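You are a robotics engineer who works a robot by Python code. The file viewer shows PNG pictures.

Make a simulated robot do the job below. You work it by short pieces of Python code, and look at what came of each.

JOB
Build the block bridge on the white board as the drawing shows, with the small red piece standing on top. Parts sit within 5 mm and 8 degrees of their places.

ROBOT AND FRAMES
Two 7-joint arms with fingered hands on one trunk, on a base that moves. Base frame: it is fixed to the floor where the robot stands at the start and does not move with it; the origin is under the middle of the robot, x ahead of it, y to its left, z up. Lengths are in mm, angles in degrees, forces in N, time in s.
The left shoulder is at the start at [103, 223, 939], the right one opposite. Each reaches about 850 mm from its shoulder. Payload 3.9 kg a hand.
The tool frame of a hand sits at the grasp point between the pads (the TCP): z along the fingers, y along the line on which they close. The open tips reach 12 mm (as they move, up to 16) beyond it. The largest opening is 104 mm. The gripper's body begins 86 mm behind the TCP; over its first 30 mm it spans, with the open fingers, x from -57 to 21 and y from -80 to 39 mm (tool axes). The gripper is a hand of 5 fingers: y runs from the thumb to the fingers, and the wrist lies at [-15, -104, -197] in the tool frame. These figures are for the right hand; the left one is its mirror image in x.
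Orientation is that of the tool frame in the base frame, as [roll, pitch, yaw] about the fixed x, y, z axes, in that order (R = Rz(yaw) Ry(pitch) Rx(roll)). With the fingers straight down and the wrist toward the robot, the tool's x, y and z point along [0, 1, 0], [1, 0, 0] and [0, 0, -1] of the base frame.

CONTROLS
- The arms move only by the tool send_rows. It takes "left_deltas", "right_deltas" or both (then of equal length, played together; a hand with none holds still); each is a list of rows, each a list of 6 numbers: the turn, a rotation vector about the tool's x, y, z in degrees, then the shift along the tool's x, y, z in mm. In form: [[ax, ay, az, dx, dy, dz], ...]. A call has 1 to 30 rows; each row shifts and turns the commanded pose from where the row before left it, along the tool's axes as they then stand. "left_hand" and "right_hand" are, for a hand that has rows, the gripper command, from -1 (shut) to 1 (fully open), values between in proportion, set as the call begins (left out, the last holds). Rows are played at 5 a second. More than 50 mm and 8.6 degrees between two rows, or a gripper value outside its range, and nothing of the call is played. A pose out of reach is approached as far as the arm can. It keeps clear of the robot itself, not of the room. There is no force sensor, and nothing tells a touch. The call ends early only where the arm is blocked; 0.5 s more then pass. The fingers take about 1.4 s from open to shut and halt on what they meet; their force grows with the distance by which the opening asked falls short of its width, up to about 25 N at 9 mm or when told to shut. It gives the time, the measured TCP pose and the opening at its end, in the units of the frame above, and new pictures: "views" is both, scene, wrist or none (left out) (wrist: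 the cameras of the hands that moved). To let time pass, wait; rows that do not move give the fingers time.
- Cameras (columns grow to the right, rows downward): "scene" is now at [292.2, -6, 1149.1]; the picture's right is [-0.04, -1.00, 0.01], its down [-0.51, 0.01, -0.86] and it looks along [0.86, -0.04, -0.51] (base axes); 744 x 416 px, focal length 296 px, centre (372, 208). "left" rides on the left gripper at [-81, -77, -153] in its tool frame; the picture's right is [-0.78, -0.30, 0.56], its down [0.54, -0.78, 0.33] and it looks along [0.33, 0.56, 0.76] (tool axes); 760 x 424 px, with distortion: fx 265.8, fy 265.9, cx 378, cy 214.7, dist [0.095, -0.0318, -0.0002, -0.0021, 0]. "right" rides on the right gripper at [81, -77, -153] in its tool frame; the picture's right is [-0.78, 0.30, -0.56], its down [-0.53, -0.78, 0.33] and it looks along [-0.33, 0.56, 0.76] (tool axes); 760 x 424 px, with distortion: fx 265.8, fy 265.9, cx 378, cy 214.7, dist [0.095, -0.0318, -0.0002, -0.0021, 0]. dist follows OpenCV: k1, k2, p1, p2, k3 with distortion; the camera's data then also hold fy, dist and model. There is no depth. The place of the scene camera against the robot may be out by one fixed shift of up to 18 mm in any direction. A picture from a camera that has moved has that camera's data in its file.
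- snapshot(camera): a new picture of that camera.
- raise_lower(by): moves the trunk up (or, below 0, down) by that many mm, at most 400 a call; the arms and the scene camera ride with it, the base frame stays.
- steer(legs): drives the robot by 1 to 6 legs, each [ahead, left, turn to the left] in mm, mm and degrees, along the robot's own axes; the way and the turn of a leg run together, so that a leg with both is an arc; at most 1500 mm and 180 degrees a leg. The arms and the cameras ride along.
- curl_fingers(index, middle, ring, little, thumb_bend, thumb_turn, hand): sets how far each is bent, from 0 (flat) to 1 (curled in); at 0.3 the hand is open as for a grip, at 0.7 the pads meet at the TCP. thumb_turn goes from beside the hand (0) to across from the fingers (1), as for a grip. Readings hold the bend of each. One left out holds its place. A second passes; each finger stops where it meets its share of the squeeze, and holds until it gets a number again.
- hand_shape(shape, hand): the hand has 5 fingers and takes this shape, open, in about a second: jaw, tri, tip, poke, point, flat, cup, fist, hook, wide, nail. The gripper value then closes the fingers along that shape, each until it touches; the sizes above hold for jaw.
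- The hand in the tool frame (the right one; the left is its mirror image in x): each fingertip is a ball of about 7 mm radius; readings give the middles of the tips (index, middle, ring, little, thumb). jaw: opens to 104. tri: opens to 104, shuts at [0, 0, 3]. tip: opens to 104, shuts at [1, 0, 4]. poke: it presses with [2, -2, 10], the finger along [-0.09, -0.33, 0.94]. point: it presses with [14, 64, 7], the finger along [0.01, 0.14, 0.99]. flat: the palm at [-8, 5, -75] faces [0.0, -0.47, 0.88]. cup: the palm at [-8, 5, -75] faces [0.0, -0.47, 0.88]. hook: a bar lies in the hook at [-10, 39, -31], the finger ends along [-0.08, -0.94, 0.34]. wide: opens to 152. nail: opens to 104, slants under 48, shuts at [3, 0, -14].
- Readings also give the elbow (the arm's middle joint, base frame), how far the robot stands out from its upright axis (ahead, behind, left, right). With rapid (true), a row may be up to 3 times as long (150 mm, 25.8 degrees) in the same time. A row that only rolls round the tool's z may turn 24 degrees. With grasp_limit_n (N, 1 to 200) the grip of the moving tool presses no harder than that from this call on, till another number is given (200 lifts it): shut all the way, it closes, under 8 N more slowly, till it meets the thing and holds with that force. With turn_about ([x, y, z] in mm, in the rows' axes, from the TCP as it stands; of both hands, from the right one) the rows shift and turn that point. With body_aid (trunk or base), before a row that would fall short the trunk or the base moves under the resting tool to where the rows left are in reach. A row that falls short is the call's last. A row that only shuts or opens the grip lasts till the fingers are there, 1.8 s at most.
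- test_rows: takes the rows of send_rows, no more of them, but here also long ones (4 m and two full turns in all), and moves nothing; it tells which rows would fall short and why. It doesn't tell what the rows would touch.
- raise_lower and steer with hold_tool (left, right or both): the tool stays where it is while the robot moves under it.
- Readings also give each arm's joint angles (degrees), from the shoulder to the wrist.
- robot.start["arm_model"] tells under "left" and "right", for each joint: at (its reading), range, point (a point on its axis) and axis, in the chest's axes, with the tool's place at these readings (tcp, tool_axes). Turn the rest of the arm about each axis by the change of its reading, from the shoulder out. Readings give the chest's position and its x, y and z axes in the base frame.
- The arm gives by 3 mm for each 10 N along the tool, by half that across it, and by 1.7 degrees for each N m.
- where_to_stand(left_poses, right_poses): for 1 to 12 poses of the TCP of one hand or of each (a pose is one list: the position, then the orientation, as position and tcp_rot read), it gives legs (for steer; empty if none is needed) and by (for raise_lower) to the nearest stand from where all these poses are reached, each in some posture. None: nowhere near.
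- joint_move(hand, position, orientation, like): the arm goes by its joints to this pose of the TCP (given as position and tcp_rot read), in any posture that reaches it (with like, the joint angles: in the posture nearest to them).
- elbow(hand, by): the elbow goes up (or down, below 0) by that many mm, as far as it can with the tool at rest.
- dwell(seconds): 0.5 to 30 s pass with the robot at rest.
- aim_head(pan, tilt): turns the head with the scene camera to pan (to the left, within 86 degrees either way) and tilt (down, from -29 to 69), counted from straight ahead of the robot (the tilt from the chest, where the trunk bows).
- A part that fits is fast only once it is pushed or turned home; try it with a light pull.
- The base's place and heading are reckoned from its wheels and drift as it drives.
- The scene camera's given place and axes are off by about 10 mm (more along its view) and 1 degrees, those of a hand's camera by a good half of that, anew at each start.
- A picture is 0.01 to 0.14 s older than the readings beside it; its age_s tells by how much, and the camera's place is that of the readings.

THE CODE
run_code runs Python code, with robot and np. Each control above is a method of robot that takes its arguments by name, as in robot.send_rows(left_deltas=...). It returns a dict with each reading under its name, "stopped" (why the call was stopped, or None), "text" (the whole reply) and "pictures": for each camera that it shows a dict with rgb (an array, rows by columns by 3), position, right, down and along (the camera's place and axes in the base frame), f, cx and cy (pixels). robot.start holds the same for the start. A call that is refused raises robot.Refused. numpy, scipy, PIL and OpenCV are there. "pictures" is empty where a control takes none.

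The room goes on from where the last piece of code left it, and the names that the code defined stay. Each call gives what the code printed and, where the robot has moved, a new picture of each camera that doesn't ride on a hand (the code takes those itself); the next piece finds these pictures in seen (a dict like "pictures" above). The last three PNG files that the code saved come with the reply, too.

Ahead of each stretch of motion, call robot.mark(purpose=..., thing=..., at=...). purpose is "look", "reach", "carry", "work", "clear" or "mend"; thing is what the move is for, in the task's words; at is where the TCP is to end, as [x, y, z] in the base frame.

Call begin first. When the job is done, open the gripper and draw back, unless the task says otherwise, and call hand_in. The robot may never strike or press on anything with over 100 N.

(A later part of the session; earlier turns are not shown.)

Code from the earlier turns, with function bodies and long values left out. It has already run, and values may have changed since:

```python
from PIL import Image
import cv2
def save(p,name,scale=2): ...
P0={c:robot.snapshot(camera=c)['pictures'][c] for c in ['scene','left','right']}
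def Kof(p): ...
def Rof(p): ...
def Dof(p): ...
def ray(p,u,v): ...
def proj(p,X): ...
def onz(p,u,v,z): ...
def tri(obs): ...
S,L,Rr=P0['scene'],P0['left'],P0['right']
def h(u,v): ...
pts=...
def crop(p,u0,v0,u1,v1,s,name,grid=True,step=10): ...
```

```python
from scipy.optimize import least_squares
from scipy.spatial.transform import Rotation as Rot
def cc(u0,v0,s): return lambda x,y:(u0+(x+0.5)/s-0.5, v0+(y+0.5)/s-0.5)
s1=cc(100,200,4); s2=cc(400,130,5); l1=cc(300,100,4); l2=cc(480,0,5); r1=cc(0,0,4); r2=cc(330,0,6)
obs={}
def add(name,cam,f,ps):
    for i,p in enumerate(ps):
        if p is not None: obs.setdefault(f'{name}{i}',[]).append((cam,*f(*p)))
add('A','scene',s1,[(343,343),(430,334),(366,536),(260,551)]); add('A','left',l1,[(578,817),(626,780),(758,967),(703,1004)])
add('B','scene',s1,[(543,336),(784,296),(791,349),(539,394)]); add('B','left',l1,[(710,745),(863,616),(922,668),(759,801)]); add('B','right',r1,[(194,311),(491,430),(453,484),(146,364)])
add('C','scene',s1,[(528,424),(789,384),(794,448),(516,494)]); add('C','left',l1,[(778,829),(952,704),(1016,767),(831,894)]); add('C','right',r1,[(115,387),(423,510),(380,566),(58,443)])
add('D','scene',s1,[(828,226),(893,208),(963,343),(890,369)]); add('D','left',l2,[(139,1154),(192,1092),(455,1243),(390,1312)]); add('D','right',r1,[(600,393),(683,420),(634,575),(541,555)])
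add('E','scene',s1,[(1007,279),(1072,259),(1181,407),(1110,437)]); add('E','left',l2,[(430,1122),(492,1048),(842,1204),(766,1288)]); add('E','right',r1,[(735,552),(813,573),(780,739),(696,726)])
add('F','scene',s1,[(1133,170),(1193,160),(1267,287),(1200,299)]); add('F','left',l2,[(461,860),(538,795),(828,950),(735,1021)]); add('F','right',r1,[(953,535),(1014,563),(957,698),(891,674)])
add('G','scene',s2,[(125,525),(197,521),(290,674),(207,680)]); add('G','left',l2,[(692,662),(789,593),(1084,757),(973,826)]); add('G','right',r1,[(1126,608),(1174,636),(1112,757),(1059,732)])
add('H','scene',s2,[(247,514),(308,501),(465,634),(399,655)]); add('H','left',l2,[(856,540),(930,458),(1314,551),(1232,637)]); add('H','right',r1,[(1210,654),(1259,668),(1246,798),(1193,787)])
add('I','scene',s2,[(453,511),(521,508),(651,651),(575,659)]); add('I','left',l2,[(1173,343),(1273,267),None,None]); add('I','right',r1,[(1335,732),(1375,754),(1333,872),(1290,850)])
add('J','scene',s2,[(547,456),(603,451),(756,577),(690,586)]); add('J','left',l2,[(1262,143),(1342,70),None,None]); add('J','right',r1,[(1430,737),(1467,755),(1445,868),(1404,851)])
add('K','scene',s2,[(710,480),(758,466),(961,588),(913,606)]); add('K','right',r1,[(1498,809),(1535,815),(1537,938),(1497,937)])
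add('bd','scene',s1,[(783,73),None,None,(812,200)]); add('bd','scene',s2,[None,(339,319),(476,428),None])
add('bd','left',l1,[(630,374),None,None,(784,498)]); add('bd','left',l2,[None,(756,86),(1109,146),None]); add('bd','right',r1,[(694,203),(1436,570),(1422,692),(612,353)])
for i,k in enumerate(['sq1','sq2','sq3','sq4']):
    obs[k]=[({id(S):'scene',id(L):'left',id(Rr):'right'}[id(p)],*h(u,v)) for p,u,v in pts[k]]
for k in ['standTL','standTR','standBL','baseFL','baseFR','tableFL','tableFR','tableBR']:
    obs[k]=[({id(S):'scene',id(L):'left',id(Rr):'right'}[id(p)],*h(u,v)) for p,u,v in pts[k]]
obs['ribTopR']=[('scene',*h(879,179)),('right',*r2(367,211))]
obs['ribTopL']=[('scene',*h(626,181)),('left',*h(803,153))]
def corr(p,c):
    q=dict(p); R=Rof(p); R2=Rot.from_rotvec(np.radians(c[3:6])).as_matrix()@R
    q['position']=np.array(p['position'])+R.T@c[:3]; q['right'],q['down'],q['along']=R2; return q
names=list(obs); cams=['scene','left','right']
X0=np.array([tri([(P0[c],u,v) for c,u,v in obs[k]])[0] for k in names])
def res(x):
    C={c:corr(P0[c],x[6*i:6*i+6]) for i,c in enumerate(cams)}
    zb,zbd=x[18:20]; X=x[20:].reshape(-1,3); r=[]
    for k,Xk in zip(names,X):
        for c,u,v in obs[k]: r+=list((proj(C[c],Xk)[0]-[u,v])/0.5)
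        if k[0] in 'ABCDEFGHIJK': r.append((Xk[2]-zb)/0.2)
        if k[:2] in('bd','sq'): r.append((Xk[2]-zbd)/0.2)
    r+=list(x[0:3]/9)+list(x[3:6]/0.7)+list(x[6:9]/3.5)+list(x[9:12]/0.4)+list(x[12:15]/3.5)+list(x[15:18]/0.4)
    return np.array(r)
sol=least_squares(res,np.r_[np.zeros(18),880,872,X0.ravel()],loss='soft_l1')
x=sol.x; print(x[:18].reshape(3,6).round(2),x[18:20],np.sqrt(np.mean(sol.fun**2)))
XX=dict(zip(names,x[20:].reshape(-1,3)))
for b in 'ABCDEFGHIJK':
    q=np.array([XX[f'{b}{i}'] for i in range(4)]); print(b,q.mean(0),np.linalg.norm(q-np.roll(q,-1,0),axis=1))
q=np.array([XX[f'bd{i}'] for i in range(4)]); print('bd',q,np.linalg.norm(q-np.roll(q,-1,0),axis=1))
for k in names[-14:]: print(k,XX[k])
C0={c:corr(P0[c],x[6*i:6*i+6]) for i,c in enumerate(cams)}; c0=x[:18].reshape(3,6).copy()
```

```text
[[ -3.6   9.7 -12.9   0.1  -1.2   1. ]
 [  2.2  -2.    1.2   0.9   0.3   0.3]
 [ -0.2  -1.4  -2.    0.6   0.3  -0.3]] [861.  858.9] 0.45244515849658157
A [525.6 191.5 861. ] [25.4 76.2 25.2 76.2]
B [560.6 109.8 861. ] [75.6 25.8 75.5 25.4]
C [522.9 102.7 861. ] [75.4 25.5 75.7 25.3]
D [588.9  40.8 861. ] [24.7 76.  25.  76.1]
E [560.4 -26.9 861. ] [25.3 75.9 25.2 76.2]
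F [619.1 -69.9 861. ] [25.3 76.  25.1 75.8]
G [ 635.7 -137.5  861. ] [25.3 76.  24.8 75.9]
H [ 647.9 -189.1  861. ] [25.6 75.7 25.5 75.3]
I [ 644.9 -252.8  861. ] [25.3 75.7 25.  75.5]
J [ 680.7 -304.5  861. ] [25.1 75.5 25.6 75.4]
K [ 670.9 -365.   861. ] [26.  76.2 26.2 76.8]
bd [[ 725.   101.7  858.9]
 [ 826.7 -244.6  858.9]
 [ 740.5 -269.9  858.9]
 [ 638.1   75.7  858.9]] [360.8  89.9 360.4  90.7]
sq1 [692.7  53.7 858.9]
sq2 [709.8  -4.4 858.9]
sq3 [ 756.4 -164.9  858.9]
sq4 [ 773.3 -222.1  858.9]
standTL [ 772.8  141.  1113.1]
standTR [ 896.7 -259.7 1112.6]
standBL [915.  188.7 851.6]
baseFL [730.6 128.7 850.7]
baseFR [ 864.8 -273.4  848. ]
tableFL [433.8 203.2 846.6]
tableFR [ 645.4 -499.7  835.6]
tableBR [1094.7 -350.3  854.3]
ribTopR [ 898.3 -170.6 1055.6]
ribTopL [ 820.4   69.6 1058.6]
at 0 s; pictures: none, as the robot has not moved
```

```python
AM=robot.start['arm_model']
def rv(a): return Rot.from_rotvec(a).as_matrix()
def rpy2R(r): return Rot.from_euler('xyz',r,degrees=True).as_matrix()
def R2rpy(R): return Rot.from_matrix(R).as_euler('xyz',degrees=True)
def orth(R):
    u,s,vt=np.linalg.svd(np.array(R,float)); return u@vt
def rod(a,t):
    K=np.array([[0,-a[2],a[1]],[a[2],0,-a[0]],[-a[1],a[0],0]]); return np.eye(3)+np.sin(t)*K+(1-np.cos(t))*K@K
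ARM={}
for hd in('left','right'):
    m=AM[hd]; ax=np.array(m['axis']); ax/=np.linalg.norm(ax,axis=1)[:,None]
    ARM[hd]=dict(at=np.array(m['at']),rng=np.array(m['range']),pt=np.array(m['point']),ax=ax,tcp=np.array(m['tcp']),R=orth(np.array(m['tool_axes']).T))
def fk(hd,q,chest):
    m=ARM[hd]; R=chest[1].copy(); t=chest[0].copy(); P=[];A=[]
    for i in range(7):
        P.append(R@m['pt'][i]+t); A.append(R@m['ax'][i])
        Ri=rod(m['ax'][i],np.radians(q[i]-m['at'][i]))
        t=t+R@(m['pt'][i]-Ri@m['pt'][i]); R=R@Ri
    return R@m['tcp']+t,R@m['R'],np.array(P),np.array(A)
def chest_of(r): return np.array(r['chest position'],float),orth(np.array(r['chest axes']).T)
st=robot.start
for hd in('left','right'):
    p,R,Pj,A=fk(hd,st[hd+'_joint angles'],chest_of(st)); print(p,R2rpy(R),st[hd+'_position']); print(Pj)
def ik(hd,p,R,chest,q0,it=60,mid=0.0):
    m=ARM[hd]; q=np.array(q0,float); lo,hi=m['rng'].T
    for k in range(it):
        pp,RR,Pj,A=fk(hd,q,chest)
        e=np.r_[p-pp,200*Rot.from_matrix(R@RR.T).as_rotvec()]
        if np.linalg.norm(e)<0.2 and (mid==0 or k>15): break
        J=np.vstack([np.cross(A,pp-Pj).T,200*A.T])
        w=np.ones(7)
        g=-((q-(lo+hi)/2)/((hi-lo)/2))**5*mid if k<it-10 else np.zeros(7)
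        for _ in range(3):
            Jw=J*w; Ji=Jw.T@np.linalg.inv(Jw@Jw.T+100*np.eye(6))
            dq=w*(Ji@e+(np.eye(7)-Ji@Jw)@g)
            bad=((q<=lo+1e-6)&(dq<0))|((q>=hi-1e-6)&(dq>0))
            if not bad.any(): break
            w[bad]=0
        dq=np.degrees(dq); s=max(1,np.abs(dq).max()/15); q=np.clip(q+dq/s,lo,hi)
    pp,RR,Pj,A=fk(hd,q,chest)
    return q,np.linalg.norm(p-pp),np.degrees(np.linalg.norm(Rot.from_matrix(R@RR.T).as_rotvec()))
# table frame: X = depth toward wall (v), Y = left, Z up; origin under the board centre
TO=np.array([732.6,-84.3,0]); TY=16.4
def Rz(a): return rv(np.radians([0,0,a]))
def Ry(a): return rv(np.radians([0,a,0]))
def Rx(a): return rv(np.radians([a,0,0]))
def T2B(p): return TO+Rz(TY)@np.array(p,float)
def B2T(p): return Rz(-TY)@(np.array(p,float)-TO)
print('floor line',B2T(onz(C0['scene'],*s1(693,737),0)),B2T(onz(C0['scene'],*s1(1297,565),0)))
print('legs',B2T(onz(C0['scene'],*s1(672,808),0)),B2T(onz(C0['right'],*h(205,520),0)),B2T(onz(C0['right'],*h(585,572),0)))
print('switch',B2T(tri([(C0['scene'],*h(286,43)),(C0['left'],*h(377,345))])[0]),B2T(tri([(C0['scene'],*h(286,43)),(C0['left'],*h(437,272))])[0]))
print('table back',B2T(onz(C0['left'],*l1(335,197),847)),B2T(onz(C0['left'],*l1(222,328),847)),B2T(onz(C0['right'],*r2(297,510),847)),B2T(onz(C0['right'],*r2(500,645),847)))
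for z in (150,250): print('base',[onz(C0['right'],*h(*a),z) for a in [(297,810),(270,740),(150,680),(0,683)]])
print('robot in table frame',B2T([0,0,0]))
for k in names[-14:]: print(k,B2T(XX[k]))
```

```text
[ 539.2  147.9 1158.1] [179.9   0.1  90. ] [541.4, 146.7, 1156.9]
[[ 104.   153.6  939.4]
 [ 104.   223.2  939.4]
 [ 175.9  264.   992.6]
 [ 344.1  342.9 1128.5]
 [ 382.3  294.2 1205.6]
 [ 434.6  163.2 1355.3]
 [ 467.7  163.2 1311.4]]
[ 417.7 -236.7 1174. ] [179.8   0.   90. ] [420.2, -237.1, 1172.2]
[[ 104.1 -153.4  939.4]
 [ 104.  -222.9  939.4]
 [ 142.7 -292.3  997.2]
 [ 237.3 -440.3 1146. ]
 [ 266.7 -389.8 1225.8]
 [ 312.8 -251.6 1370.9]
 [ 346.  -251.6 1327.1]]
floor line [277.3 313.6   0. ] [ 265.6 -316.7    0. ]
legs [218.9 334.9   0. ] [-170.4  321.     0. ] [-168.8 -330.5    0. ]
switch [ 175.4  382.4 1168.2] [ 281.9  381.6 1148.8]
table back [289.3 209.6 847. ] [289.6 317.8 847. ] [ 289.3 -231.4  847. ] [ 285.2 -360.1  847. ]
base [array([ 168.1, -204.3,  150. ]), array([ 234.1, -119.5,  150. ]), array([259.5,  49.1, 150. ]), array([207., 177., 150.])]
base [array([ 183.1, -200.2,  250. ]), array([ 243.5, -122.6,  250. ]), array([266.7,  31.7, 250. ]), array([218.6, 148.8, 250. ])]
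robot in table frame [-679.   287.7    0. ]
sq1 [  0.7 143.6 858.9]
sq2 [  0.6  83.1 858.9]
sq3 [  0.1 -84.  858.9]
sq4 [   0.1 -143.7  858.9]
standTL [ 102.1  204.8 1113.1]
standTR [ 107.9 -214.6 1112.6]
standBL [252.1 210.4 851.6]
baseFL [ 58.2 204.9 850.7]
baseFR [  73.4 -218.7  848. ]
tableFL [-205.5  360.2  846.6]
tableFR [-200.9 -373.9  835.6]
tableBR [ 272.3 -357.4  854.3]
ribTopR [ 134.5 -129.6 1055.6]
ribTopL [ 127.6  122.9 1058.6]
at 0 s; pictures: none, as the robot has not moved
```

```python
CAMT={'left':(np.array([-81,-77,-153.]),None),'right':(np.array([81,-77,-153.]),None)}
for hd in CAMT:
    Rt=rpy2R(st[hd+'_tcp_rot']); p=np.array(st[hd+'_position'])
    CAMT[hd]=(Rt.T@(P0[hd]['position']-p),Rof(P0[hd])@Rt); print(CAMT[hd][0],CAMT[hd][1].round(3).tolist())
def handcam(hd,p,R):
    q={k:v for k,v in P0[hd].items() if k!='rgb'}
    q['position']=p+R@CAMT[hd][0]; q['right'],q['down'],q['along']=CAMT[hd][1]@R.T; return q
maskL=np.zeros((424,760),np.uint8)
cv2.fillPoly(maskL,[np.array([(0,280),(60,285),(200,198),(265,158),(300,162),(372,185),(372,210),(300,238),(350,280),(420,345),(418,378),(360,368),(255,320),(180,424),(0,424)])],255)
dmask=cv2.distanceTransform(255-maskL,cv2.DIST_L2,3)
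R0=rpy2R([180,0,90])
def handpts(hd):
    P=[[6,62,3,12],[-43,60,-19,12],[-28,62,0,12],[0,-60,2,12],[8,58,-50,17],[-45,58,-60,17],[5,25,-100,22],[-42,25,-100,22],[0,-55,-60,22],[-15,-40,-125,45],[-15,-104,-197,55],[81,-77,-153,35]]
    P=np.array(P,float)
    if hd=='left': P[:,0]*=-1
    return P
def panel_dist(X):
    a=np.array([104,1113.]);b=np.array([256,850.]); d=b-a
    t=np.clip(((X[:,[0,2]]-a)@d)/(d@d),0,1); e=X[:,[0,2]]-a-t[:,None]*d
    return np.sqrt((e**2).sum(1)+np.maximum(0,np.abs(X[:,1]+3)-212)**2)
g=np.array([[104+152*t,y,1113-263*t] for t in(0.03,.5,.97) for y in(-205,-100,0,100,205)])
nrm=np.array([.866,0,.5]); dn=np.array([.5,0,-.866])
chR=chest_of(st)[1]
def lookcost(x,hd,chest,q0,verbose=False):
    q=x; p,R,Pj,A=fk(hd,q,chest); c=handcam(hd,p,R)
    Xc=(g-c['position'])@Rof(c).T
    if (Xc[:,2]<20).any(): return 1e3+np.sum(np.maximum(0,20-Xc[:,2]))
    def pr(G):
        Xc=(G-c['position'])@np.array([c['right'],c['down'],c['along']]).T; n=Xc[:,:2]/Xc[:,2:]; r2=np.minimum((n**2).sum(1,keepdims=True),2.5)
        return n*(1+.095*r2-.0318*r2**2)*265.8+[378,214.7]
    uv=pr(g); rs=np.linalg.norm(pr(g+dn)-uv,axis=1)
    out=np.maximum(0,8-uv[:,0])+np.maximum(0,uv[:,0]-752)+np.maximum(0,8-uv[:,1])+np.maximum(0,uv[:,1]-416)
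    ui=np.clip(uv[:,0] if hd=='left' else 759-uv[:,0],0,759).astype(int); vi=np.clip(uv[:,1],0,423).astype(int)
    occ=sdm[vi,ui]
    H=handpts(hd); W=p+H[:,:3]@R.T; rad=H[:,3]
    fa=np.array([Pj[3]+(Pj[5]-Pj[3])*t for t in np.linspace(0,1,6)]); W=np.vstack([W,fa]); rad=np.r_[rad,[60]*6]
    cl=min((panel_dist(W)-rad).min(),(283-W[:,0]-rad).min())
    lo,hi=ARM[hd]['rng'].T
    cost=-np.log(rs).mean()+0.01*out.sum()+0.01*np.maximum(0,5-occ).sum()+0.1*max(0,35-cl)+0.1*np.maximum(0,np.maximum(lo+10-q,q-hi+10)).sum()+0.0005*np.abs(q-q0).sum()
    if verbose: print('p',p,'rpy',R2rpy(R),'cam',c['position'],'res',rs.round(2).tolist(),'out',out.sum(),'occ',occ.min(),'clear',cl,'q',q)
    return cost
sdm=dmask-cv2.distanceTransform(maskL,cv2.DIST_L2,3)
from scipy.optimize import minimize
import time
t0=time.time(); LK={}
for bx,hh in[(-520,250),(-560,250)]:
  for hd in['left']:
    chest=(np.array([bx+72,-2,952+hh]),chR); best=None
    for yaw in (0,-50,40):
        R=Rz(yaw)@Ry(25)@R0
        q,e1,e2=ik(hd,np.array([170,120,1170]),R,chest,ARM[hd]['at'],mid=0.2)
        o=minimize(lookcost,q,args=(hd,chest,ARM[hd]['at']),method='Nelder-Mead',options=dict(maxfev=1500,initial_simplex=np.vstack([q,q+10*np.eye(7)])))
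        print(bx,hh,yaw,round(o.fun,2)); lookcost(o.x,hd,chest,0,True); LK[bx,hh,yaw]=o.x
print(time.time()-t0)
```

```text
[ -79.7  -77.2 -152.7] [[-0.776, -0.296, 0.558], [0.535, -0.776, 0.333], [0.334, 0.557, 0.76]]
[  79.6  -75.9 -153.1] [[-0.776, 0.296, -0.558], [-0.535, -0.776, 0.334], [-0.334, 0.558, 0.76]]
-520 250 0 0.98
p [ 142.7   66.6 1177.3] rpy [-152.4    4.8   84.1] cam [ 138.3    1.6 1354.4] res [1.66, 1.12, 0.73, 0.74, 0.89, 0.7, 0.4, 0.3, 0.32, 0.4, 0.34, 0.21, 0.16, 0.18, 0.23] out 0.0 occ -3.6936 clear 39.70060536208754 q [ 126.7    6.8  -80.3   38.7   91.8 -100.2   28.2]
-520 250 -50 1.32
p [ 154.2   69.2 1215.8] rpy [-163.4    3.2   29.4] cam [  78.2   61.2 1388.4] res [0.92, 0.66, 0.46, 0.48, 0.86, 0.41, 0.29, 0.2, 0.2, 0.34, 0.23, 0.16, 0.11, 0.11, 0.18] out 3.5017654909097473e-06 occ 5.0629 clear 35.000942173232374 q [131.    0.1 -81.4  19.8 105.  -98.9 -34.5]
-520 250 40 0.25
p [  64.   275.9 1049.8] rpy [-104.7   29.9  128.2] cam [ 172.5  345.4 1187.7] res [1.02, 1.2, 1.4, 1.62, 1.86, 0.75, 0.79, 0.82, 0.85, 0.88, 0.53, 0.54, 0.55, 0.55, 0.54] out 0.0 occ 113.624016 clear 66.81082601133433 q [ 102.2   43.8  -76.6   45.9  126.6 -105.    36.3]
-560 250 0 1.01
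p [ 143.4   90.8 1172. ] rpy [-154.1   11.1   86.2] cam [ 137.8   45.9 1355.2] res [1.62, 1.22, 0.79, 0.72, 0.9, 0.71, 0.45, 0.31, 0.3, 0.38, 0.35, 0.23, 0.16, 0.16, 0.21] out 5.296557696965465e-05 occ -6.4322 clear 41.01207824471078 q [124.9   1.1 -69.9  17.1  83.4 -97.6  15.4]
-560 250 -50 0.36
p [ 183.9  379.6 1117.9] rpy [106.7 -19.7  40.3] cam [  25.5  466.1 1062.6] res [0.64, 0.74, 0.85, 1.02, 1.26, 0.64, 0.73, 0.85, 1.02, 1.3, 0.63, 0.71, 0.82, 0.95, 1.06] out 0.0 occ 213.76498 clear 70.82310880554763 q [  92.4   27.6   52.1   14.6   66.3  -96.7 -113.2]
-560 250 40 1.12
p [ 130.6   60.8 1267.6] rpy [-162.     4.3  126.6] cam [ 149.5   -8.4 1442.2] res [1.17, 0.75, 0.54, 0.5, 0.53, 0.57, 0.35, 0.28, 0.28, 0.3, 0.31, 0.2, 0.17, 0.18, 0.2] out 0.0 occ 3.6936 clear 75.31395016792555 q [ 136.5   -8.9  -72.6   12.4   68.7 -105.2   55.5]
4.021835088729858
at 0 s; pictures: none, as the robot has not moved
```

```python
def lookcost(x,hd,chest,q0,verbose=False):
    q=x; p,R,Pj,A=fk(hd,q,chest); c=handcam(hd,p,R); Rc=np.array([c['right'],c['down'],c['along']])
    Xc=(g-c['position'])@Rc.T
    dpl=(c['position']-g[0])@nrm
    if (Xc[:,2]<20).any() or dpl<10: return 1e3+np.sum(np.maximum(0,20-Xc[:,2]))+max(0,10-dpl)*5
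    def pr(G):
        Xc=(G-c['position'])@Rc.T; n=Xc[:,:2]/Xc[:,2:]; r2=np.minimum((n**2).sum(1,keepdims=True),2.5)
        return n*(1+.095*r2-.0318*r2**2)*265.8+[378,214.7]
    uv=pr(g); J=np.stack([pr(g+dn)-uv,pr(g+[0,1,0])-uv],-1); rs=np.linalg.svd(J,compute_uv=False)[:,1]
    out=np.maximum(0,8-uv[:,0])+np.maximum(0,uv[:,0]-752)+np.maximum(0,8-uv[:,1])+np.maximum(0,uv[:,1]-416)
    ui=np.clip(uv[:,0] if hd=='left' else 759-uv[:,0],0,759).astype(int); vi=np.clip(uv[:,1],0,423).astype(int)
    occ=sdm[vi,ui]
    H=handpts(hd); W=p+H[:,:3]@R.T; rad=H[:,3]
    fa=np.array([Pj[3]+(Pj[5]-Pj[3])*t for t in np.linspace(0,1,6)]); W=np.vstack([W,fa]); rad=np.r_[rad,[60]*6]
    cl=min((panel_dist(W)-rad).min(),(283-W[:,0]-rad).min())
    lo,hi=ARM[hd]['rng'].T
    cost=-np.log(rs).mean()+0.003*out.sum()+0.003*np.maximum(0,5-occ).sum()+0.1*max(0,30-cl)+0.1*np.maximum(0,np.maximum(lo+8-q,q-hi+8)).sum()+0.0003*np.abs(q-q0).sum()
    if verbose: print(' p',p,'rpy',R2rpy(R),'cam',c['position'],'res',rs.round(2).tolist(),'out %.0f occ %.0f clear %.0f'%(out.sum(),occ.min(),cl),'q',q)
    return cost
rng=np.random.default_rng(0)
t0=time.time()
for bx,hh in[(-500,300),(-500,200),(-540,300)]:
    hd='left'; chest=(np.array([bx+72,-2,952+hh]),chR); out=[]
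    for k in range(14):
        R=Rz(rng.uniform(-70,90))@Ry(rng.uniform(0,50))@Rx(rng.uniform(-40,40))@R0
        q,e1,e2=ik(hd,np.array([170,rng.uniform(0,250),1150]),R,chest,ARM[hd]['at'],mid=0.2,it=30)
        for rep in range(2):
            o=minimize(lookcost,q,args=(hd,chest,ARM[hd]['at']),method='Nelder-Mead',options=dict(maxfev=900,initial_simplex=np.vstack([q,q+10*np.eye(7)]))); q=o.x
        out.append((o.fun,o.x))
    out.sort(key=lambda a:a[0]); LK[bx,hh]=out
    for f,q in out[:3]: print(bx,hh,round(f,2)); lookcost(q,hd,chest,0,True)
print(time.time()-t0)
```

```text
-500 300 0.8
 p [ 106.8   30.9 1217. ] rpy [-128.5   -3.6  157.3] cam [ 216.6   62.4 1367.2] res [0.61, 0.67, 0.73, 0.76, 0.76, 0.42, 0.45, 0.47, 0.49, 0.49, 0.3, 0.32, 0.33, 0.34, 0.34] out 0 occ 8 clear 30 q [ 123.3   16.1  -79.4   57.2  109.3 -107.   115.6]
-500 300 0.84
 p [ 121.2  140.2 1185.8] rpy [-125.6    9.9  120.3] cam [ 216.  135. 1349.] res [0.61, 0.69, 0.75, 0.8, 0.78, 0.4, 0.42, 0.44, 0.45, 0.45, 0.27, 0.28, 0.29, 0.3, 0.3] out 0 occ 5 clear 31 q [ 120.6   24.   -83.8   47.9  111.2 -106.1   59. ]
-500 300 0.9
 p [ 146.1   14.2 1196.9] rpy [-133.4   -5.8 -160.5] cam [ 216.8  100.6 1349.1] res [0.45, 0.56, 0.71, 0.85, 0.96, 0.31, 0.37, 0.42, 0.48, 0.54, 0.23, 0.26, 0.29, 0.32, 0.34] out 0 occ 6 clear 30 q [ 116.6   12.7  -68.2   60.3   93.9 -107.   161.1]
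-500 200 0.93
 p [ 145.5  111.6 1124.9] rpy [-129.9   19.1  112.2] cam [ 217.2  115.  1299.5] res [0.64, 0.79, 0.94, 1.13, 1.05, 0.38, 0.43, 0.47, 0.5, 0.5, 0.24, 0.26, 0.28, 0.29, 0.29] out 0 occ -33 clear 30 q [ 122.4   16.8  -78.1   36.2  108.6 -105.3   47. ]
-500 200 0.99
 p [ 179.8  158.5 1113.1] rpy [-137.1   26.1  139.7] cam [ 209.8  195.3 1295.8] res [0.46, 0.62, 0.81, 1.09, 1.38, 0.28, 0.33, 0.39, 0.46, 0.5, 0.18, 0.2, 0.22, 0.24, 0.26] out 1 occ -9 clear 30 q [109.9  32.4 -57.2  64.9  86.  -95.3  80.4]
-500 200 1.05
 p [ 167.1  146.5 1219.7] rpy [-147.2   10.   139.9] cam [ 215.9  128.8 1401.2] res [0.6, 0.67, 0.69, 0.71, 0.66, 0.36, 0.37, 0.37, 0.37, 0.35, 0.23, 0.23, 0.23, 0.23, 0.22] out 2 occ -5 clear 31 q [ 137.7   15.8  -87.7   38.    98.4 -106.8   74.9]
-540 300 0.67
 p [  86.6  208.8 1122.2] rpy [-118.    -9.5  159.2] cam [ 216.5  265.  1247.1] res [0.43, 0.62, 0.8, 0.99, 1.24, 0.38, 0.48, 0.58, 0.68, 0.79, 0.3, 0.36, 0.42, 0.48, 0.54] out 12 occ 36 clear 30 q [ 116.3   33.   -91.    48.8  117.7 -106.1   92.1]
-540 300 0.85
 p [ 126.2  126.6 1180.9] rpy [-130.     6.7  130. ] cam [ 216.9  123.4 1346.4] res [0.64, 0.72, 0.78, 0.82, 0.78, 0.41, 0.43, 0.45, 0.45, 0.44, 0.27, 0.28, 0.29, 0.29, 0.29] out 0 occ 1 clear 30 q [ 119.7   14.4  -78.1   32.9   98.5 -107.    62.2]
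-540 300 0.85
 p [ 123.7  130.6 1188.6] rpy [-128.3    7.2  124.3] cam [ 217.   121.9 1352.5] res [0.64, 0.72, 0.76, 0.8, 0.76, 0.41, 0.43, 0.45, 0.45, 0.44, 0.28, 0.29, 0.29, 0.29, 0.29] out 0 occ 4 clear 30 q [ 124.2    9.6  -96.4   21.3  115.2 -107.    49.4]
48.2887704372406
at 0 s; pictures: none, as the robot has not moved
```

```python
BL={}
for b in 'ABCDEFGHIJK':
    q=np.array([B2T(XX[f'{b}{i}']) for i in range(4)]); c=q.mean(0)
    d=(q[1]-q[0]+q[2]-q[3]) if b in'BC' else (q[0]-q[3]+q[1]-q[2]); BL[b]=[c[0],c[1],np.degrees(np.arctan2(d[1],d[0]))]
def two(cam,a,b):
    a=B2T(onz(C0[cam],*a,861));b=B2T(onz(C0[cam],*b,861)); c=(a+b)/2; d=a-b; return [c[0],c[1],np.degrees(np.arctan2(d[1],d[0]))],np.linalg.norm(d)
for k,cam,a,b in [('M','scene',s2(608,290),s2(607,370)),('N','scene',s2(243,120),s2(297,168)),('d1','left',l1(303,350),l1(328,462)),('d2','left',l1(475,458),l1(356,530)),('d3','left',l1(550,548),l1(426,628)),('d4','left',l1(730,560),l1(578,645)),('d5','scene',s2(562,242),s2(448,264)),('d6','scene',s2(795,421),s2(995,522))]:
    BL[k],l=two(cam,a,b); print(k,round(l))
for k,v in BL.items(): print(k,np.array(v))
print('red',B2T(onz(C0['scene'],*s2(478,230),846)),B2T(onz(C0['right'],*r2(447,850),846)))
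def margin(hd,q):
    lo,hi=ARM[hd]['rng'].T; return np.minimum(q-lo,hi-q).min()
for bx in(-500,-540,-580):
  for hh in(100,200,300):
    chest=(np.array([bx+72,-2,952+hh]),chR); row=[]
    for hd,p,R in[('left',[-150,250,855],R0),('left',[-130,60,855],Rz(-90)@R0),('left',[-130,60,855],Rz(90)@R0),('left',[0,83,930],Rx(-45)@R0),('left',[0,83,930],Rx(45)@R0),('left',[0,0,1020],R0),('left',[180,320,855],Rz(-60)@R0),('right',[230,-280,855],Rz(80)@R0),('right',[-130,-300,855],Rz(90)@R0),('right',[-130,-60,855],Rz(90)@Rx(-45)@R0),('right',[-130,-60,855],Rz(90)@Rx(45)@R0)]:
        q,e1,e2=ik(hd,np.array(p,float),R,chest,ARM[hd]['at'],mid=0.2)
        row.append('%4.0f'%margin(hd,q) if e1<2 and e2<1 else '  --')
    print(bx,hh,*row)
```

```text
M 82
N 72
d1 76
d2 74
d3 71
d4 73
d5 72
d6 74
A [-120.7  323.    -5.6]
B [-110.2  234.8  -92.5]
C [-148.4  238.6  -95.1]
D [-102.5  160.5    6.2]
E [-149.   103.7    8. ]
F [-104.8   45.9   -3.3]
G [-107.9  -23.7   -9.9]
H [-110.8  -76.6    4.2]
I [-131.7 -136.9  -10.7]
J [-111.9 -196.6   -6. ]
K [-138.5 -251.9    4.3]
M [   4.  -288.   -43.2]
N [ 231.3 -265.1   -8.9]
d1 [175.6 301.8 -24.1]
d2 [  85.4  293.9 -107.8]
d3 [  19.6  297.8 -103.5]
d4 [ -39.9  248.6 -105.1]
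d5 [  78.9 -297.2  -84.9]
d6 [-114.8 -308.7    9.3]
red [ 131.5 -328.4  846. ] [ 134.7 -329.8  846. ]
-500 100   --   10    0   11   11   21   36   --   --   --   --
-500 200   --   13   --   13   11   23   45   --   --   --   --
-500 300    1   22   --   22    8   24   42   --   --   --   --
-540 100   --   18    0   19   11   22   34   --   --   --   --
-540 200   --   21    0   21   11   25   33   --   --   --   --
-540 300    6   29   --   29    9   26    5   --   --   --   --
-580 100   --   27    0   28   11   23   --   --   --   --   --
-580 200    1   29    0   30   11   27   --   --   --   --   --
-580 300   11   37   --   38   11   30   --   --   --   --   --
at 0 s; pictures: none, as the robot has not moved
```

```python
def ikbest(hd,p,R,chest,n=8,allsol=False):
    lo,hi=ARM[hd]['rng'].T; rg=np.random.default_rng(1); sols=[]; sg=1 if hd=='left' else -1
    for k in range(n):
        q0=np.array([rg.uniform(30,140),rg.uniform(10,90),rg.uniform(-90,20),rg.uniform(40,110),sg*rg.uniform(0,120),-sg*rg.uniform(20,100),rg.uniform(-150,150)])
        q,e1,e2=ik(hd,np.array(p,float),R,chest,q0,mid=0.15,it=50)
        if e1<1 and e2<0.5: sols.append((margin(hd,q),q))
    sols.sort(key=lambda a:-a[0])
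    return sols if allsol else (sols[0] if sols else None)
t0=time.time()
tests=[('left',[-150,250,855],R0),('left',[-130,60,855],Rz(-90)@R0),('left',[-130,60,855],Rz(90)@R0),('left',[0,83,930],Rx(-45)@R0),('left',[0,83,930],Rx(45)@R0),('left',[0,0,1020],R0),('left',[180,320,855],Rz(-60)@R0),('right',[230,-280,855],Rz(80)@R0),('right',[130,-330,870],R0),('right',[-130,-300,855],Rz(90)@R0),('right',[-130,-60,855],Rz(90)@Ry(0)@Rx(-45)@R0),('right',[-130,-60,855],Rz(90)@Rx(45)@R0),('right',[0,-83,930],Rx(-45)@R0),('right',[0,-83,930],Rx(45)@R0)]
for bx in(-510,-560,-610):
  for hh in(150,300):
    chest=(np.array([bx+72,-2,952+hh]),chR); row=[]
    for hd,p,R in tests:
        s=ikbest(hd,p,R,chest,5); row.append('%4.0f'%s[0] if s else '  --')
    print(bx,hh,*row)
chest=(np.array([-540+72,-2,952+300]),chR)
for hd,p,R in tests: print(hd,p,R[:,2].round(1),ikbest(hd,p,R,chest,5))
print(time.time()-t0)
```

```text
-510 150   --   12    0   13   10   20   45   --   29   22   --   27   16   13
-510 300    2   24   --   24    6   22   37   --   25   32   10   40    7   24
-560 150   --   23    0   24    8   23   20   --   30   32   --   31   21   24
-560 300    8   33   --   34   11   27   --   --   29   42   15   43   14   34
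-610 150    4   34    0   35   10   26   --   --   14   42    6   35   20   35
-610 300   16   44   --   44   13   32   --   --   30   52   22   35   22   36
left [-150, 250, 855] [ 0. -0. -1.] (np.float64(5.610461947974727), array([ 63.4,  73.6, -90.5, 138.4,   7.3, -65. ,  87.1]))
left [-130, 60, 855] [ 0. -0. -1.] (np.float64(29.10481897307669), array([  92. ,   44. , -106.2,  114.9,   79.4,  -35.2,  -21.8]))
left [-130, 60, 855] [ 0.  0. -1.] None
left [0, 83, 930] [ 0.  -0.7 -0.7] (np.float64(29.463874624655233), array([ 27.2,  14.3,  -8.4, 114.5,  41.9, -68.9,  33.1]))
left [0, 83, 930] [ 0.   0.7 -0.7] (np.float64(8.997243149096946), array([  42.3,   -9.9,  -42. ,   95.8,  -49.7, -106. ,    6.4]))
left [0, 0, 1020] [ 0. -0. -1.] (np.float64(25.050742167492302), array([106.2,  20.5, -90.9, 111.4,  49.6, -89.9,  91.2]))
left [180, 320, 855] [ 0. -0. -1.] None
right [230, -280, 855] [ 0.  0. -1.] None
right [130, -330, 870] [ 0. -0. -1.] (np.float64(28.205527182120036), array([ 106.8,   49.7, -118.8,   81.3,   57.1,  -31.8,   57.7]))
right [-130, -300, 855] [ 0.  0. -1.] (np.float64(37.69904057790042), array([ 80.5,  76.3, -92.1, 106.3, -64.7,  48.9,  99.9]))
right [-130, -60, 855] [ 0.7 -0.  -0.7] (np.float64(12.924733517142556), array([  84.5,   43.6, -122.5,  131.1,  -21.1,  -50.7,   30.6]))
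right [-130, -60, 855] [-0.7  0.  -0.7] (np.float64(42.15081201716626), array([  88.5,   28.4, -104.8,   75.3,  -41.2,   67.4,  129.7]))
right [0, -83, 930] [ 0.  -0.7 -0.7] (np.float64(11.632756474764562), array([ 110.4,    1.1, -121. ,   95.3,   53.2, -103.4,   84.5]))
right [0, -83, 930] [ 0.   0.7 -0.7] (np.float64(29.468532772591942), array([  90.5,   54.7, -102.4,  114.5,   18.6,  -24.1,  118. ]))
10.610750913619995
at 0 s; pictures: none, as the robot has not moved
```

```python
LOG=[]
def show(r,hs=('left','right')):
    print('stopped',r['stopped'],'t',r['time_s'],'base',r['robot x, y, heading'],'chest',r['chest position'],np.array(r['chest axes'])[0].round(3).tolist(),'trunk',r['trunk travel left (down, up)'],'out',r['stands out'],'head',r['head pan, tilt'])
    for hd in hs: print(hd,r[hd+'_position'],r[hd+'_tcp_rot'],'open',r[hd+'_opening'],'q',r[hd+'_joint angles'],'elb',r[hd+'_elbow'])
robot.mark(purpose='look',thing='the drawing',at=list(T2B([-5,147,1450])))
r=robot.raise_lower(by=290); show(r)
```

```text
stopped None t 4.1 base [-3.1, 1.8, -0.0] chest [-26.9, -1.0, 1258.6] [1.0, 0.0, -0.004] trunk [-372.0, 19.0] out [618.0, 315.0, 361.0, 499.0] head [-2.5, 11.1]
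left [542.7, 147.0, 1444.7] [-179.7, -0.1, 90.1] open 103.6 q [113.6, 13.0, -44.6, 55.4, 52.1, -114.4, 28.6] elb [299.1, 283.3, 1400.0]
right [421.8, -237.8, 1460.8] [179.9, -0.1, 90.0] open 103.7 q [128.8, 40.2, -67.2, 81.8, -92.2, 113.7, -138.6] elb [208.0, -420.9, 1429.1]
at 4 s; pictures: scene
```

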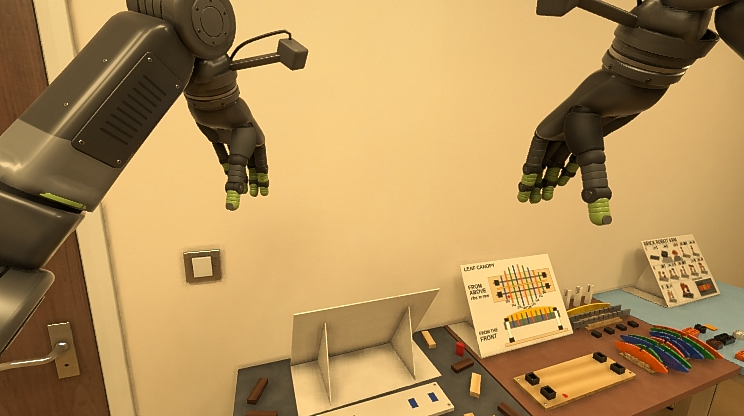

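```python
VIEWS=[]
def snap(cams=('scene','left','right'),tag=''):
    out={}
    for c in cams:
        r=robot.snapshot(camera=c); p=r['pictures'][c]; p['cam']=c; p['tag']=tag; p['r']={k:v for k,v in r.items() if k!='pictures'}; out[c]=p; VIEWS.append(p)
    return out
P1=snap(tag='raised')
save(P1['left'],'a.png'); save(P1['right'],'b.png')
print(P1['scene']['position'],P1['scene']['along'])
chR=np.eye(3)
t0=time.time()
def lookcost2(x,hd,chest,q0,verbose=False):
    c=lookcost(x,hd,chest,q0,verbose)
    p,R,Pj,A=fk(hd,x,chest); H=handpts(hd); W=p+H[:,:3]@R.T
    return c+0.1*max(0,40-(283-W[:,0]-H[:,3]).min())
for bx in(-460,-490):
    hd='left'; chest=(np.array([bx-24,-2,1259.]),chR); out=[]
    for k in range(14):
        R=Rz(rng.uniform(20,90))@Ry(rng.uniform(0,50))@Rx(rng.uniform(-40,10))@R0
        q,e1,e2=ik(hd,np.array([120,rng.uniform(100,280),1130]),R,chest,r['left_joint angles'],mid=0.2,it=30)
        for rep in range(2):
            o=minimize(lookcost2,q,args=(hd,chest,np.array(r['left_joint angles'])),method='Nelder-Mead',options=dict(maxfev=900,initial_simplex=np.vstack([q,q+10*np.eye(7)]))); q=o.x
        out.append((o.fun,o.x))
    out.sort(key=lambda a:a[0]); LK[bx]=out
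    for f,q in out[:4]: print(bx,round(f,2)); lookcost(q,hd,chest,0,True)
print(time.time()-t0)
```

```text
[ 119.3   -6.5 1518.9] [ 1.  -0.  -0.2]
-460 0.6
 p [  80.9  102.7 1197.6] rpy [-137.1  -13.8  160.2] cam [ 206.7  107.9 1338.3] res [0.78, 0.91, 0.91, 0.88, 0.83, 0.56, 0.61, 0.61, 0.59, 0.57, 0.4, 0.43, 0.43, 0.43, 0.41] out 0 occ 47 clear 30 q [ 115.8    8.2 -126.4   39.9  137.5 -104.5   95.6]
-460 0.65
 p [  67.2   47.1 1188.8] rpy [-143.1  -12.6  158.6] cam [ 184.7   33.2 1335.9] res [0.94, 0.98, 0.91, 0.81, 0.69, 0.59, 0.6, 0.56, 0.52, 0.47, 0.39, 0.4, 0.38, 0.36, 0.33] out 0 occ 37 clear 30 q [ 111.2    5.7 -107.2   45.2  118.8 -107.   106.6]
-460 0.67
 p [  67.3   90.8 1192.6] rpy [-133.1  -13.9  158.2] cam [ 196.9  102.5 1329.3] res [0.79, 0.92, 0.94, 0.93, 0.89, 0.56, 0.62, 0.63, 0.63, 0.61, 0.4, 0.43, 0.45, 0.45, 0.44] out 37 occ 58 clear 30 q [ 112.4   12.6 -113.8   45.4  130.3 -105.3  100.3]
-460 0.81
 p [ 101.8   -1.4 1198.7] rpy [-139.2   -6.   173.3] cam [ 202.6   28.5 1355.5] res [0.68, 0.73, 0.77, 0.77, 0.74, 0.44, 0.46, 0.48, 0.48, 0.47, 0.31, 0.32, 0.33, 0.33, 0.32] out 0 occ 35 clear 31 q [ 104.3    1.5  -86.4   37.8  102.5 -106.9  122.7]
-490 0.66
 p [  70.3  111.6 1193.7] rpy [-136.4  -11.8  161.7] cam [ 191.6  123.5 1337.7] res [0.69, 0.85, 0.88, 0.88, 0.84, 0.5, 0.56, 0.57, 0.57, 0.55, 0.36, 0.39, 0.4, 0.4, 0.39] out 2 occ 55 clear 31 q [ 110.8    8.7 -115.6   33.5  127.  -107.    95.4]
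-490 0.71
 p [  61.2   93.5 1185.8] rpy [-138.1   -9.5  162.2] cam [ 175.5  103.6 1335.7] res [0.69, 0.84, 0.87, 0.86, 0.81, 0.48, 0.52, 0.53, 0.53, 0.51, 0.33, 0.35, 0.36, 0.36, 0.35] out 0 occ 61 clear 30 q [ 106.9   13.4  -98.2   45.   111.9 -106.7  105.8]
-490 0.72
 p [  54.3   91.4 1164.6] rpy [-132.9  -11.9  163.1] cam [ 177.7  116.1 1305.2] res [0.69, 0.9, 0.98, 1.02, 1.02, 0.5, 0.58, 0.62, 0.64, 0.64, 0.35, 0.39, 0.42, 0.43, 0.43] out 49 occ 63 clear 30 q [ 102.6   15.6  -93.9   46.5  112.5 -106.7  108.1]
-490 0.74
 p [  54.2   31.8 1173.7] rpy [-145.9  -10.4  161.9] cam [ 164.6   18.5 1326.3] res [0.93, 0.99, 0.91, 0.79, 0.67, 0.56, 0.56, 0.53, 0.48, 0.43, 0.35, 0.36, 0.34, 0.32, 0.29] out 2 occ 50 clear 30 q [ 107.5    2.4 -101.6   40.9  110.4 -107.2  109.6]
44.881887435913086
at 4 s; pictures: a.png, b.png
```

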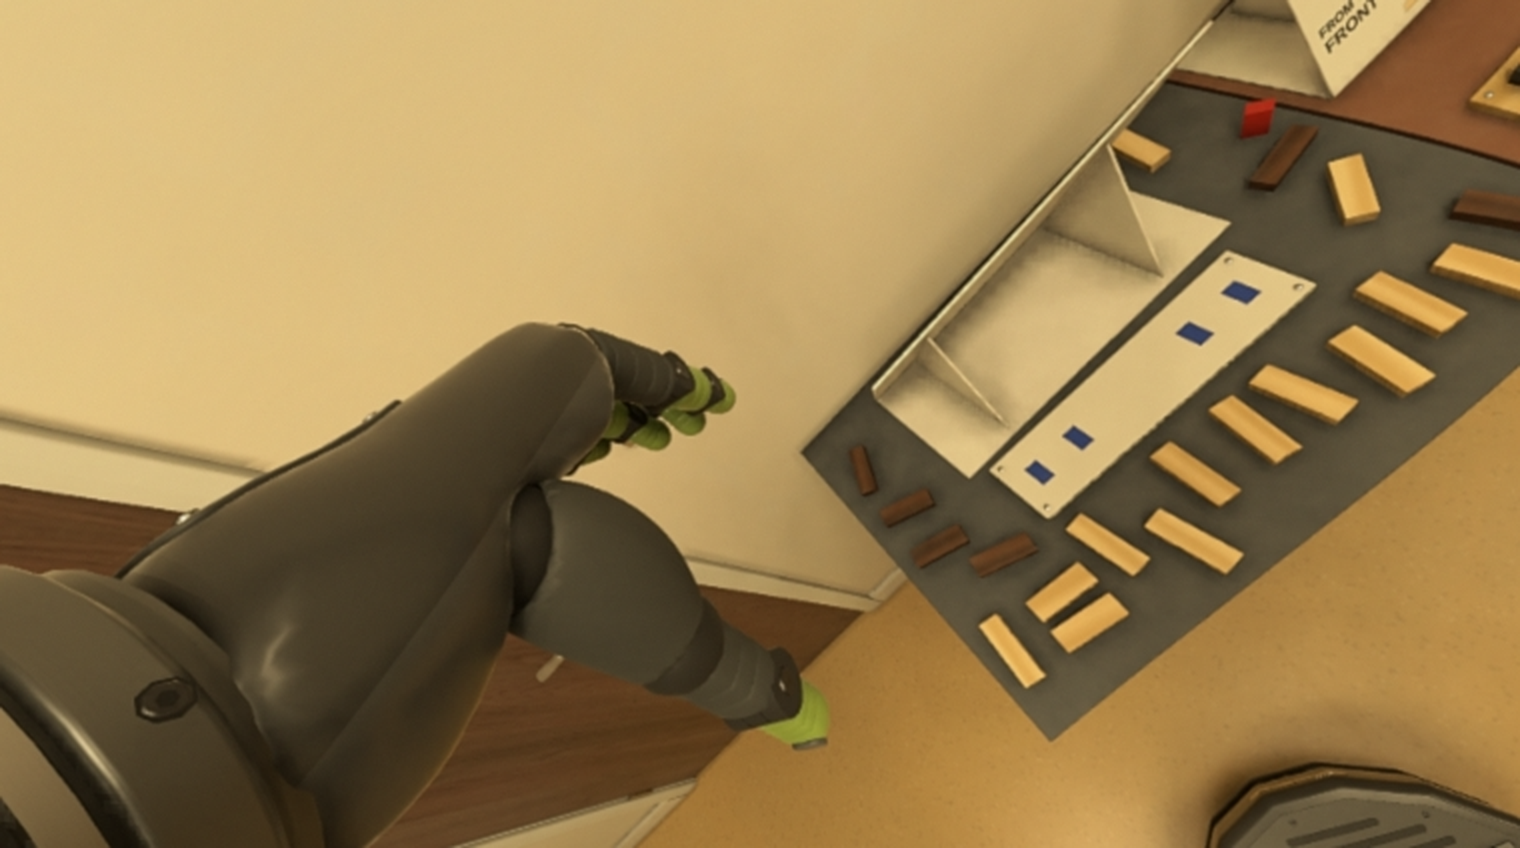

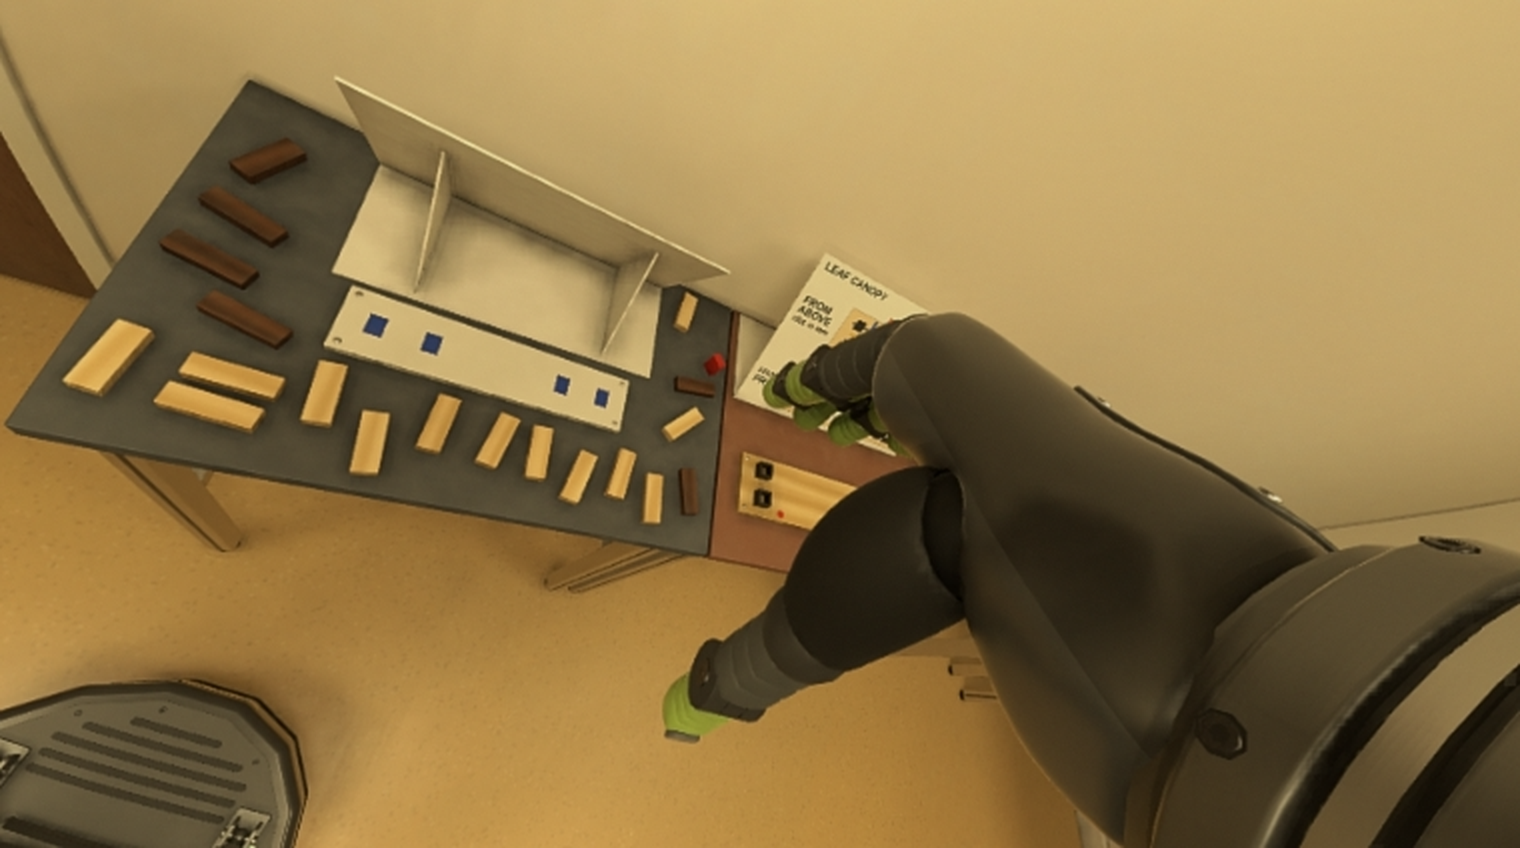

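```python
robot.mark(purpose='look',thing='the drawing',at=[float(v) for v in T2B([70,147,1445])])
r=robot.steer(legs=[[246.5,-259,16.4]]); show(r)
print(B2T([r['robot x, y, heading'][0],r['robot x, y, heading'][1],0]))
r=robot.aim_head(pan=0,tilt=55); show(r,())
P2=snap(tag='stand')
print(B2T(P2['scene']['position']))
save(P2['scene'],'a.png');save(P2['left'],'b.png'); save(P2['right'],'c.png')
```

```text
stopped None t 7.1 base [277.9, -219.7, 16.6] chest [255.0, -230.5, 1257.5] [0.959, 0.285, -0.004] trunk [-373.0, 19.0] out [618.0, 316.0, 361.0, 498.0] head [-2.5, 11.2]
left [759.4, 72.2, 1445.4] [-179.8, -0.1, 106.7] open 103.6 q [113.7, 12.9, -44.6, 55.3, 52.2, -114.4, 28.6] elb [488.1, 135.8, 1398.8]
right [752.8, -329.7, 1461.9] [179.9, -0.2, 106.6] open 103.7 q [128.9, 40.1, -67.2, 81.7, -92.2, 113.7, -138.6] elb [601.2, -561.1, 1428.2]
[-474.4   -1.5    0. ]
stopped None t 8.6 base [277.8, -219.7, 16.6] chest [254.7, -230.4, 1257.5] [0.959, 0.285, -0.004] trunk [-373.0, 19.0] out [618.0, 316.0, 361.0, 498.0] head [0.0, 54.9]
[-387.7   -4.8 1431.8]
at 9 s; pictures: scene, a.png, b.png, c.png
```

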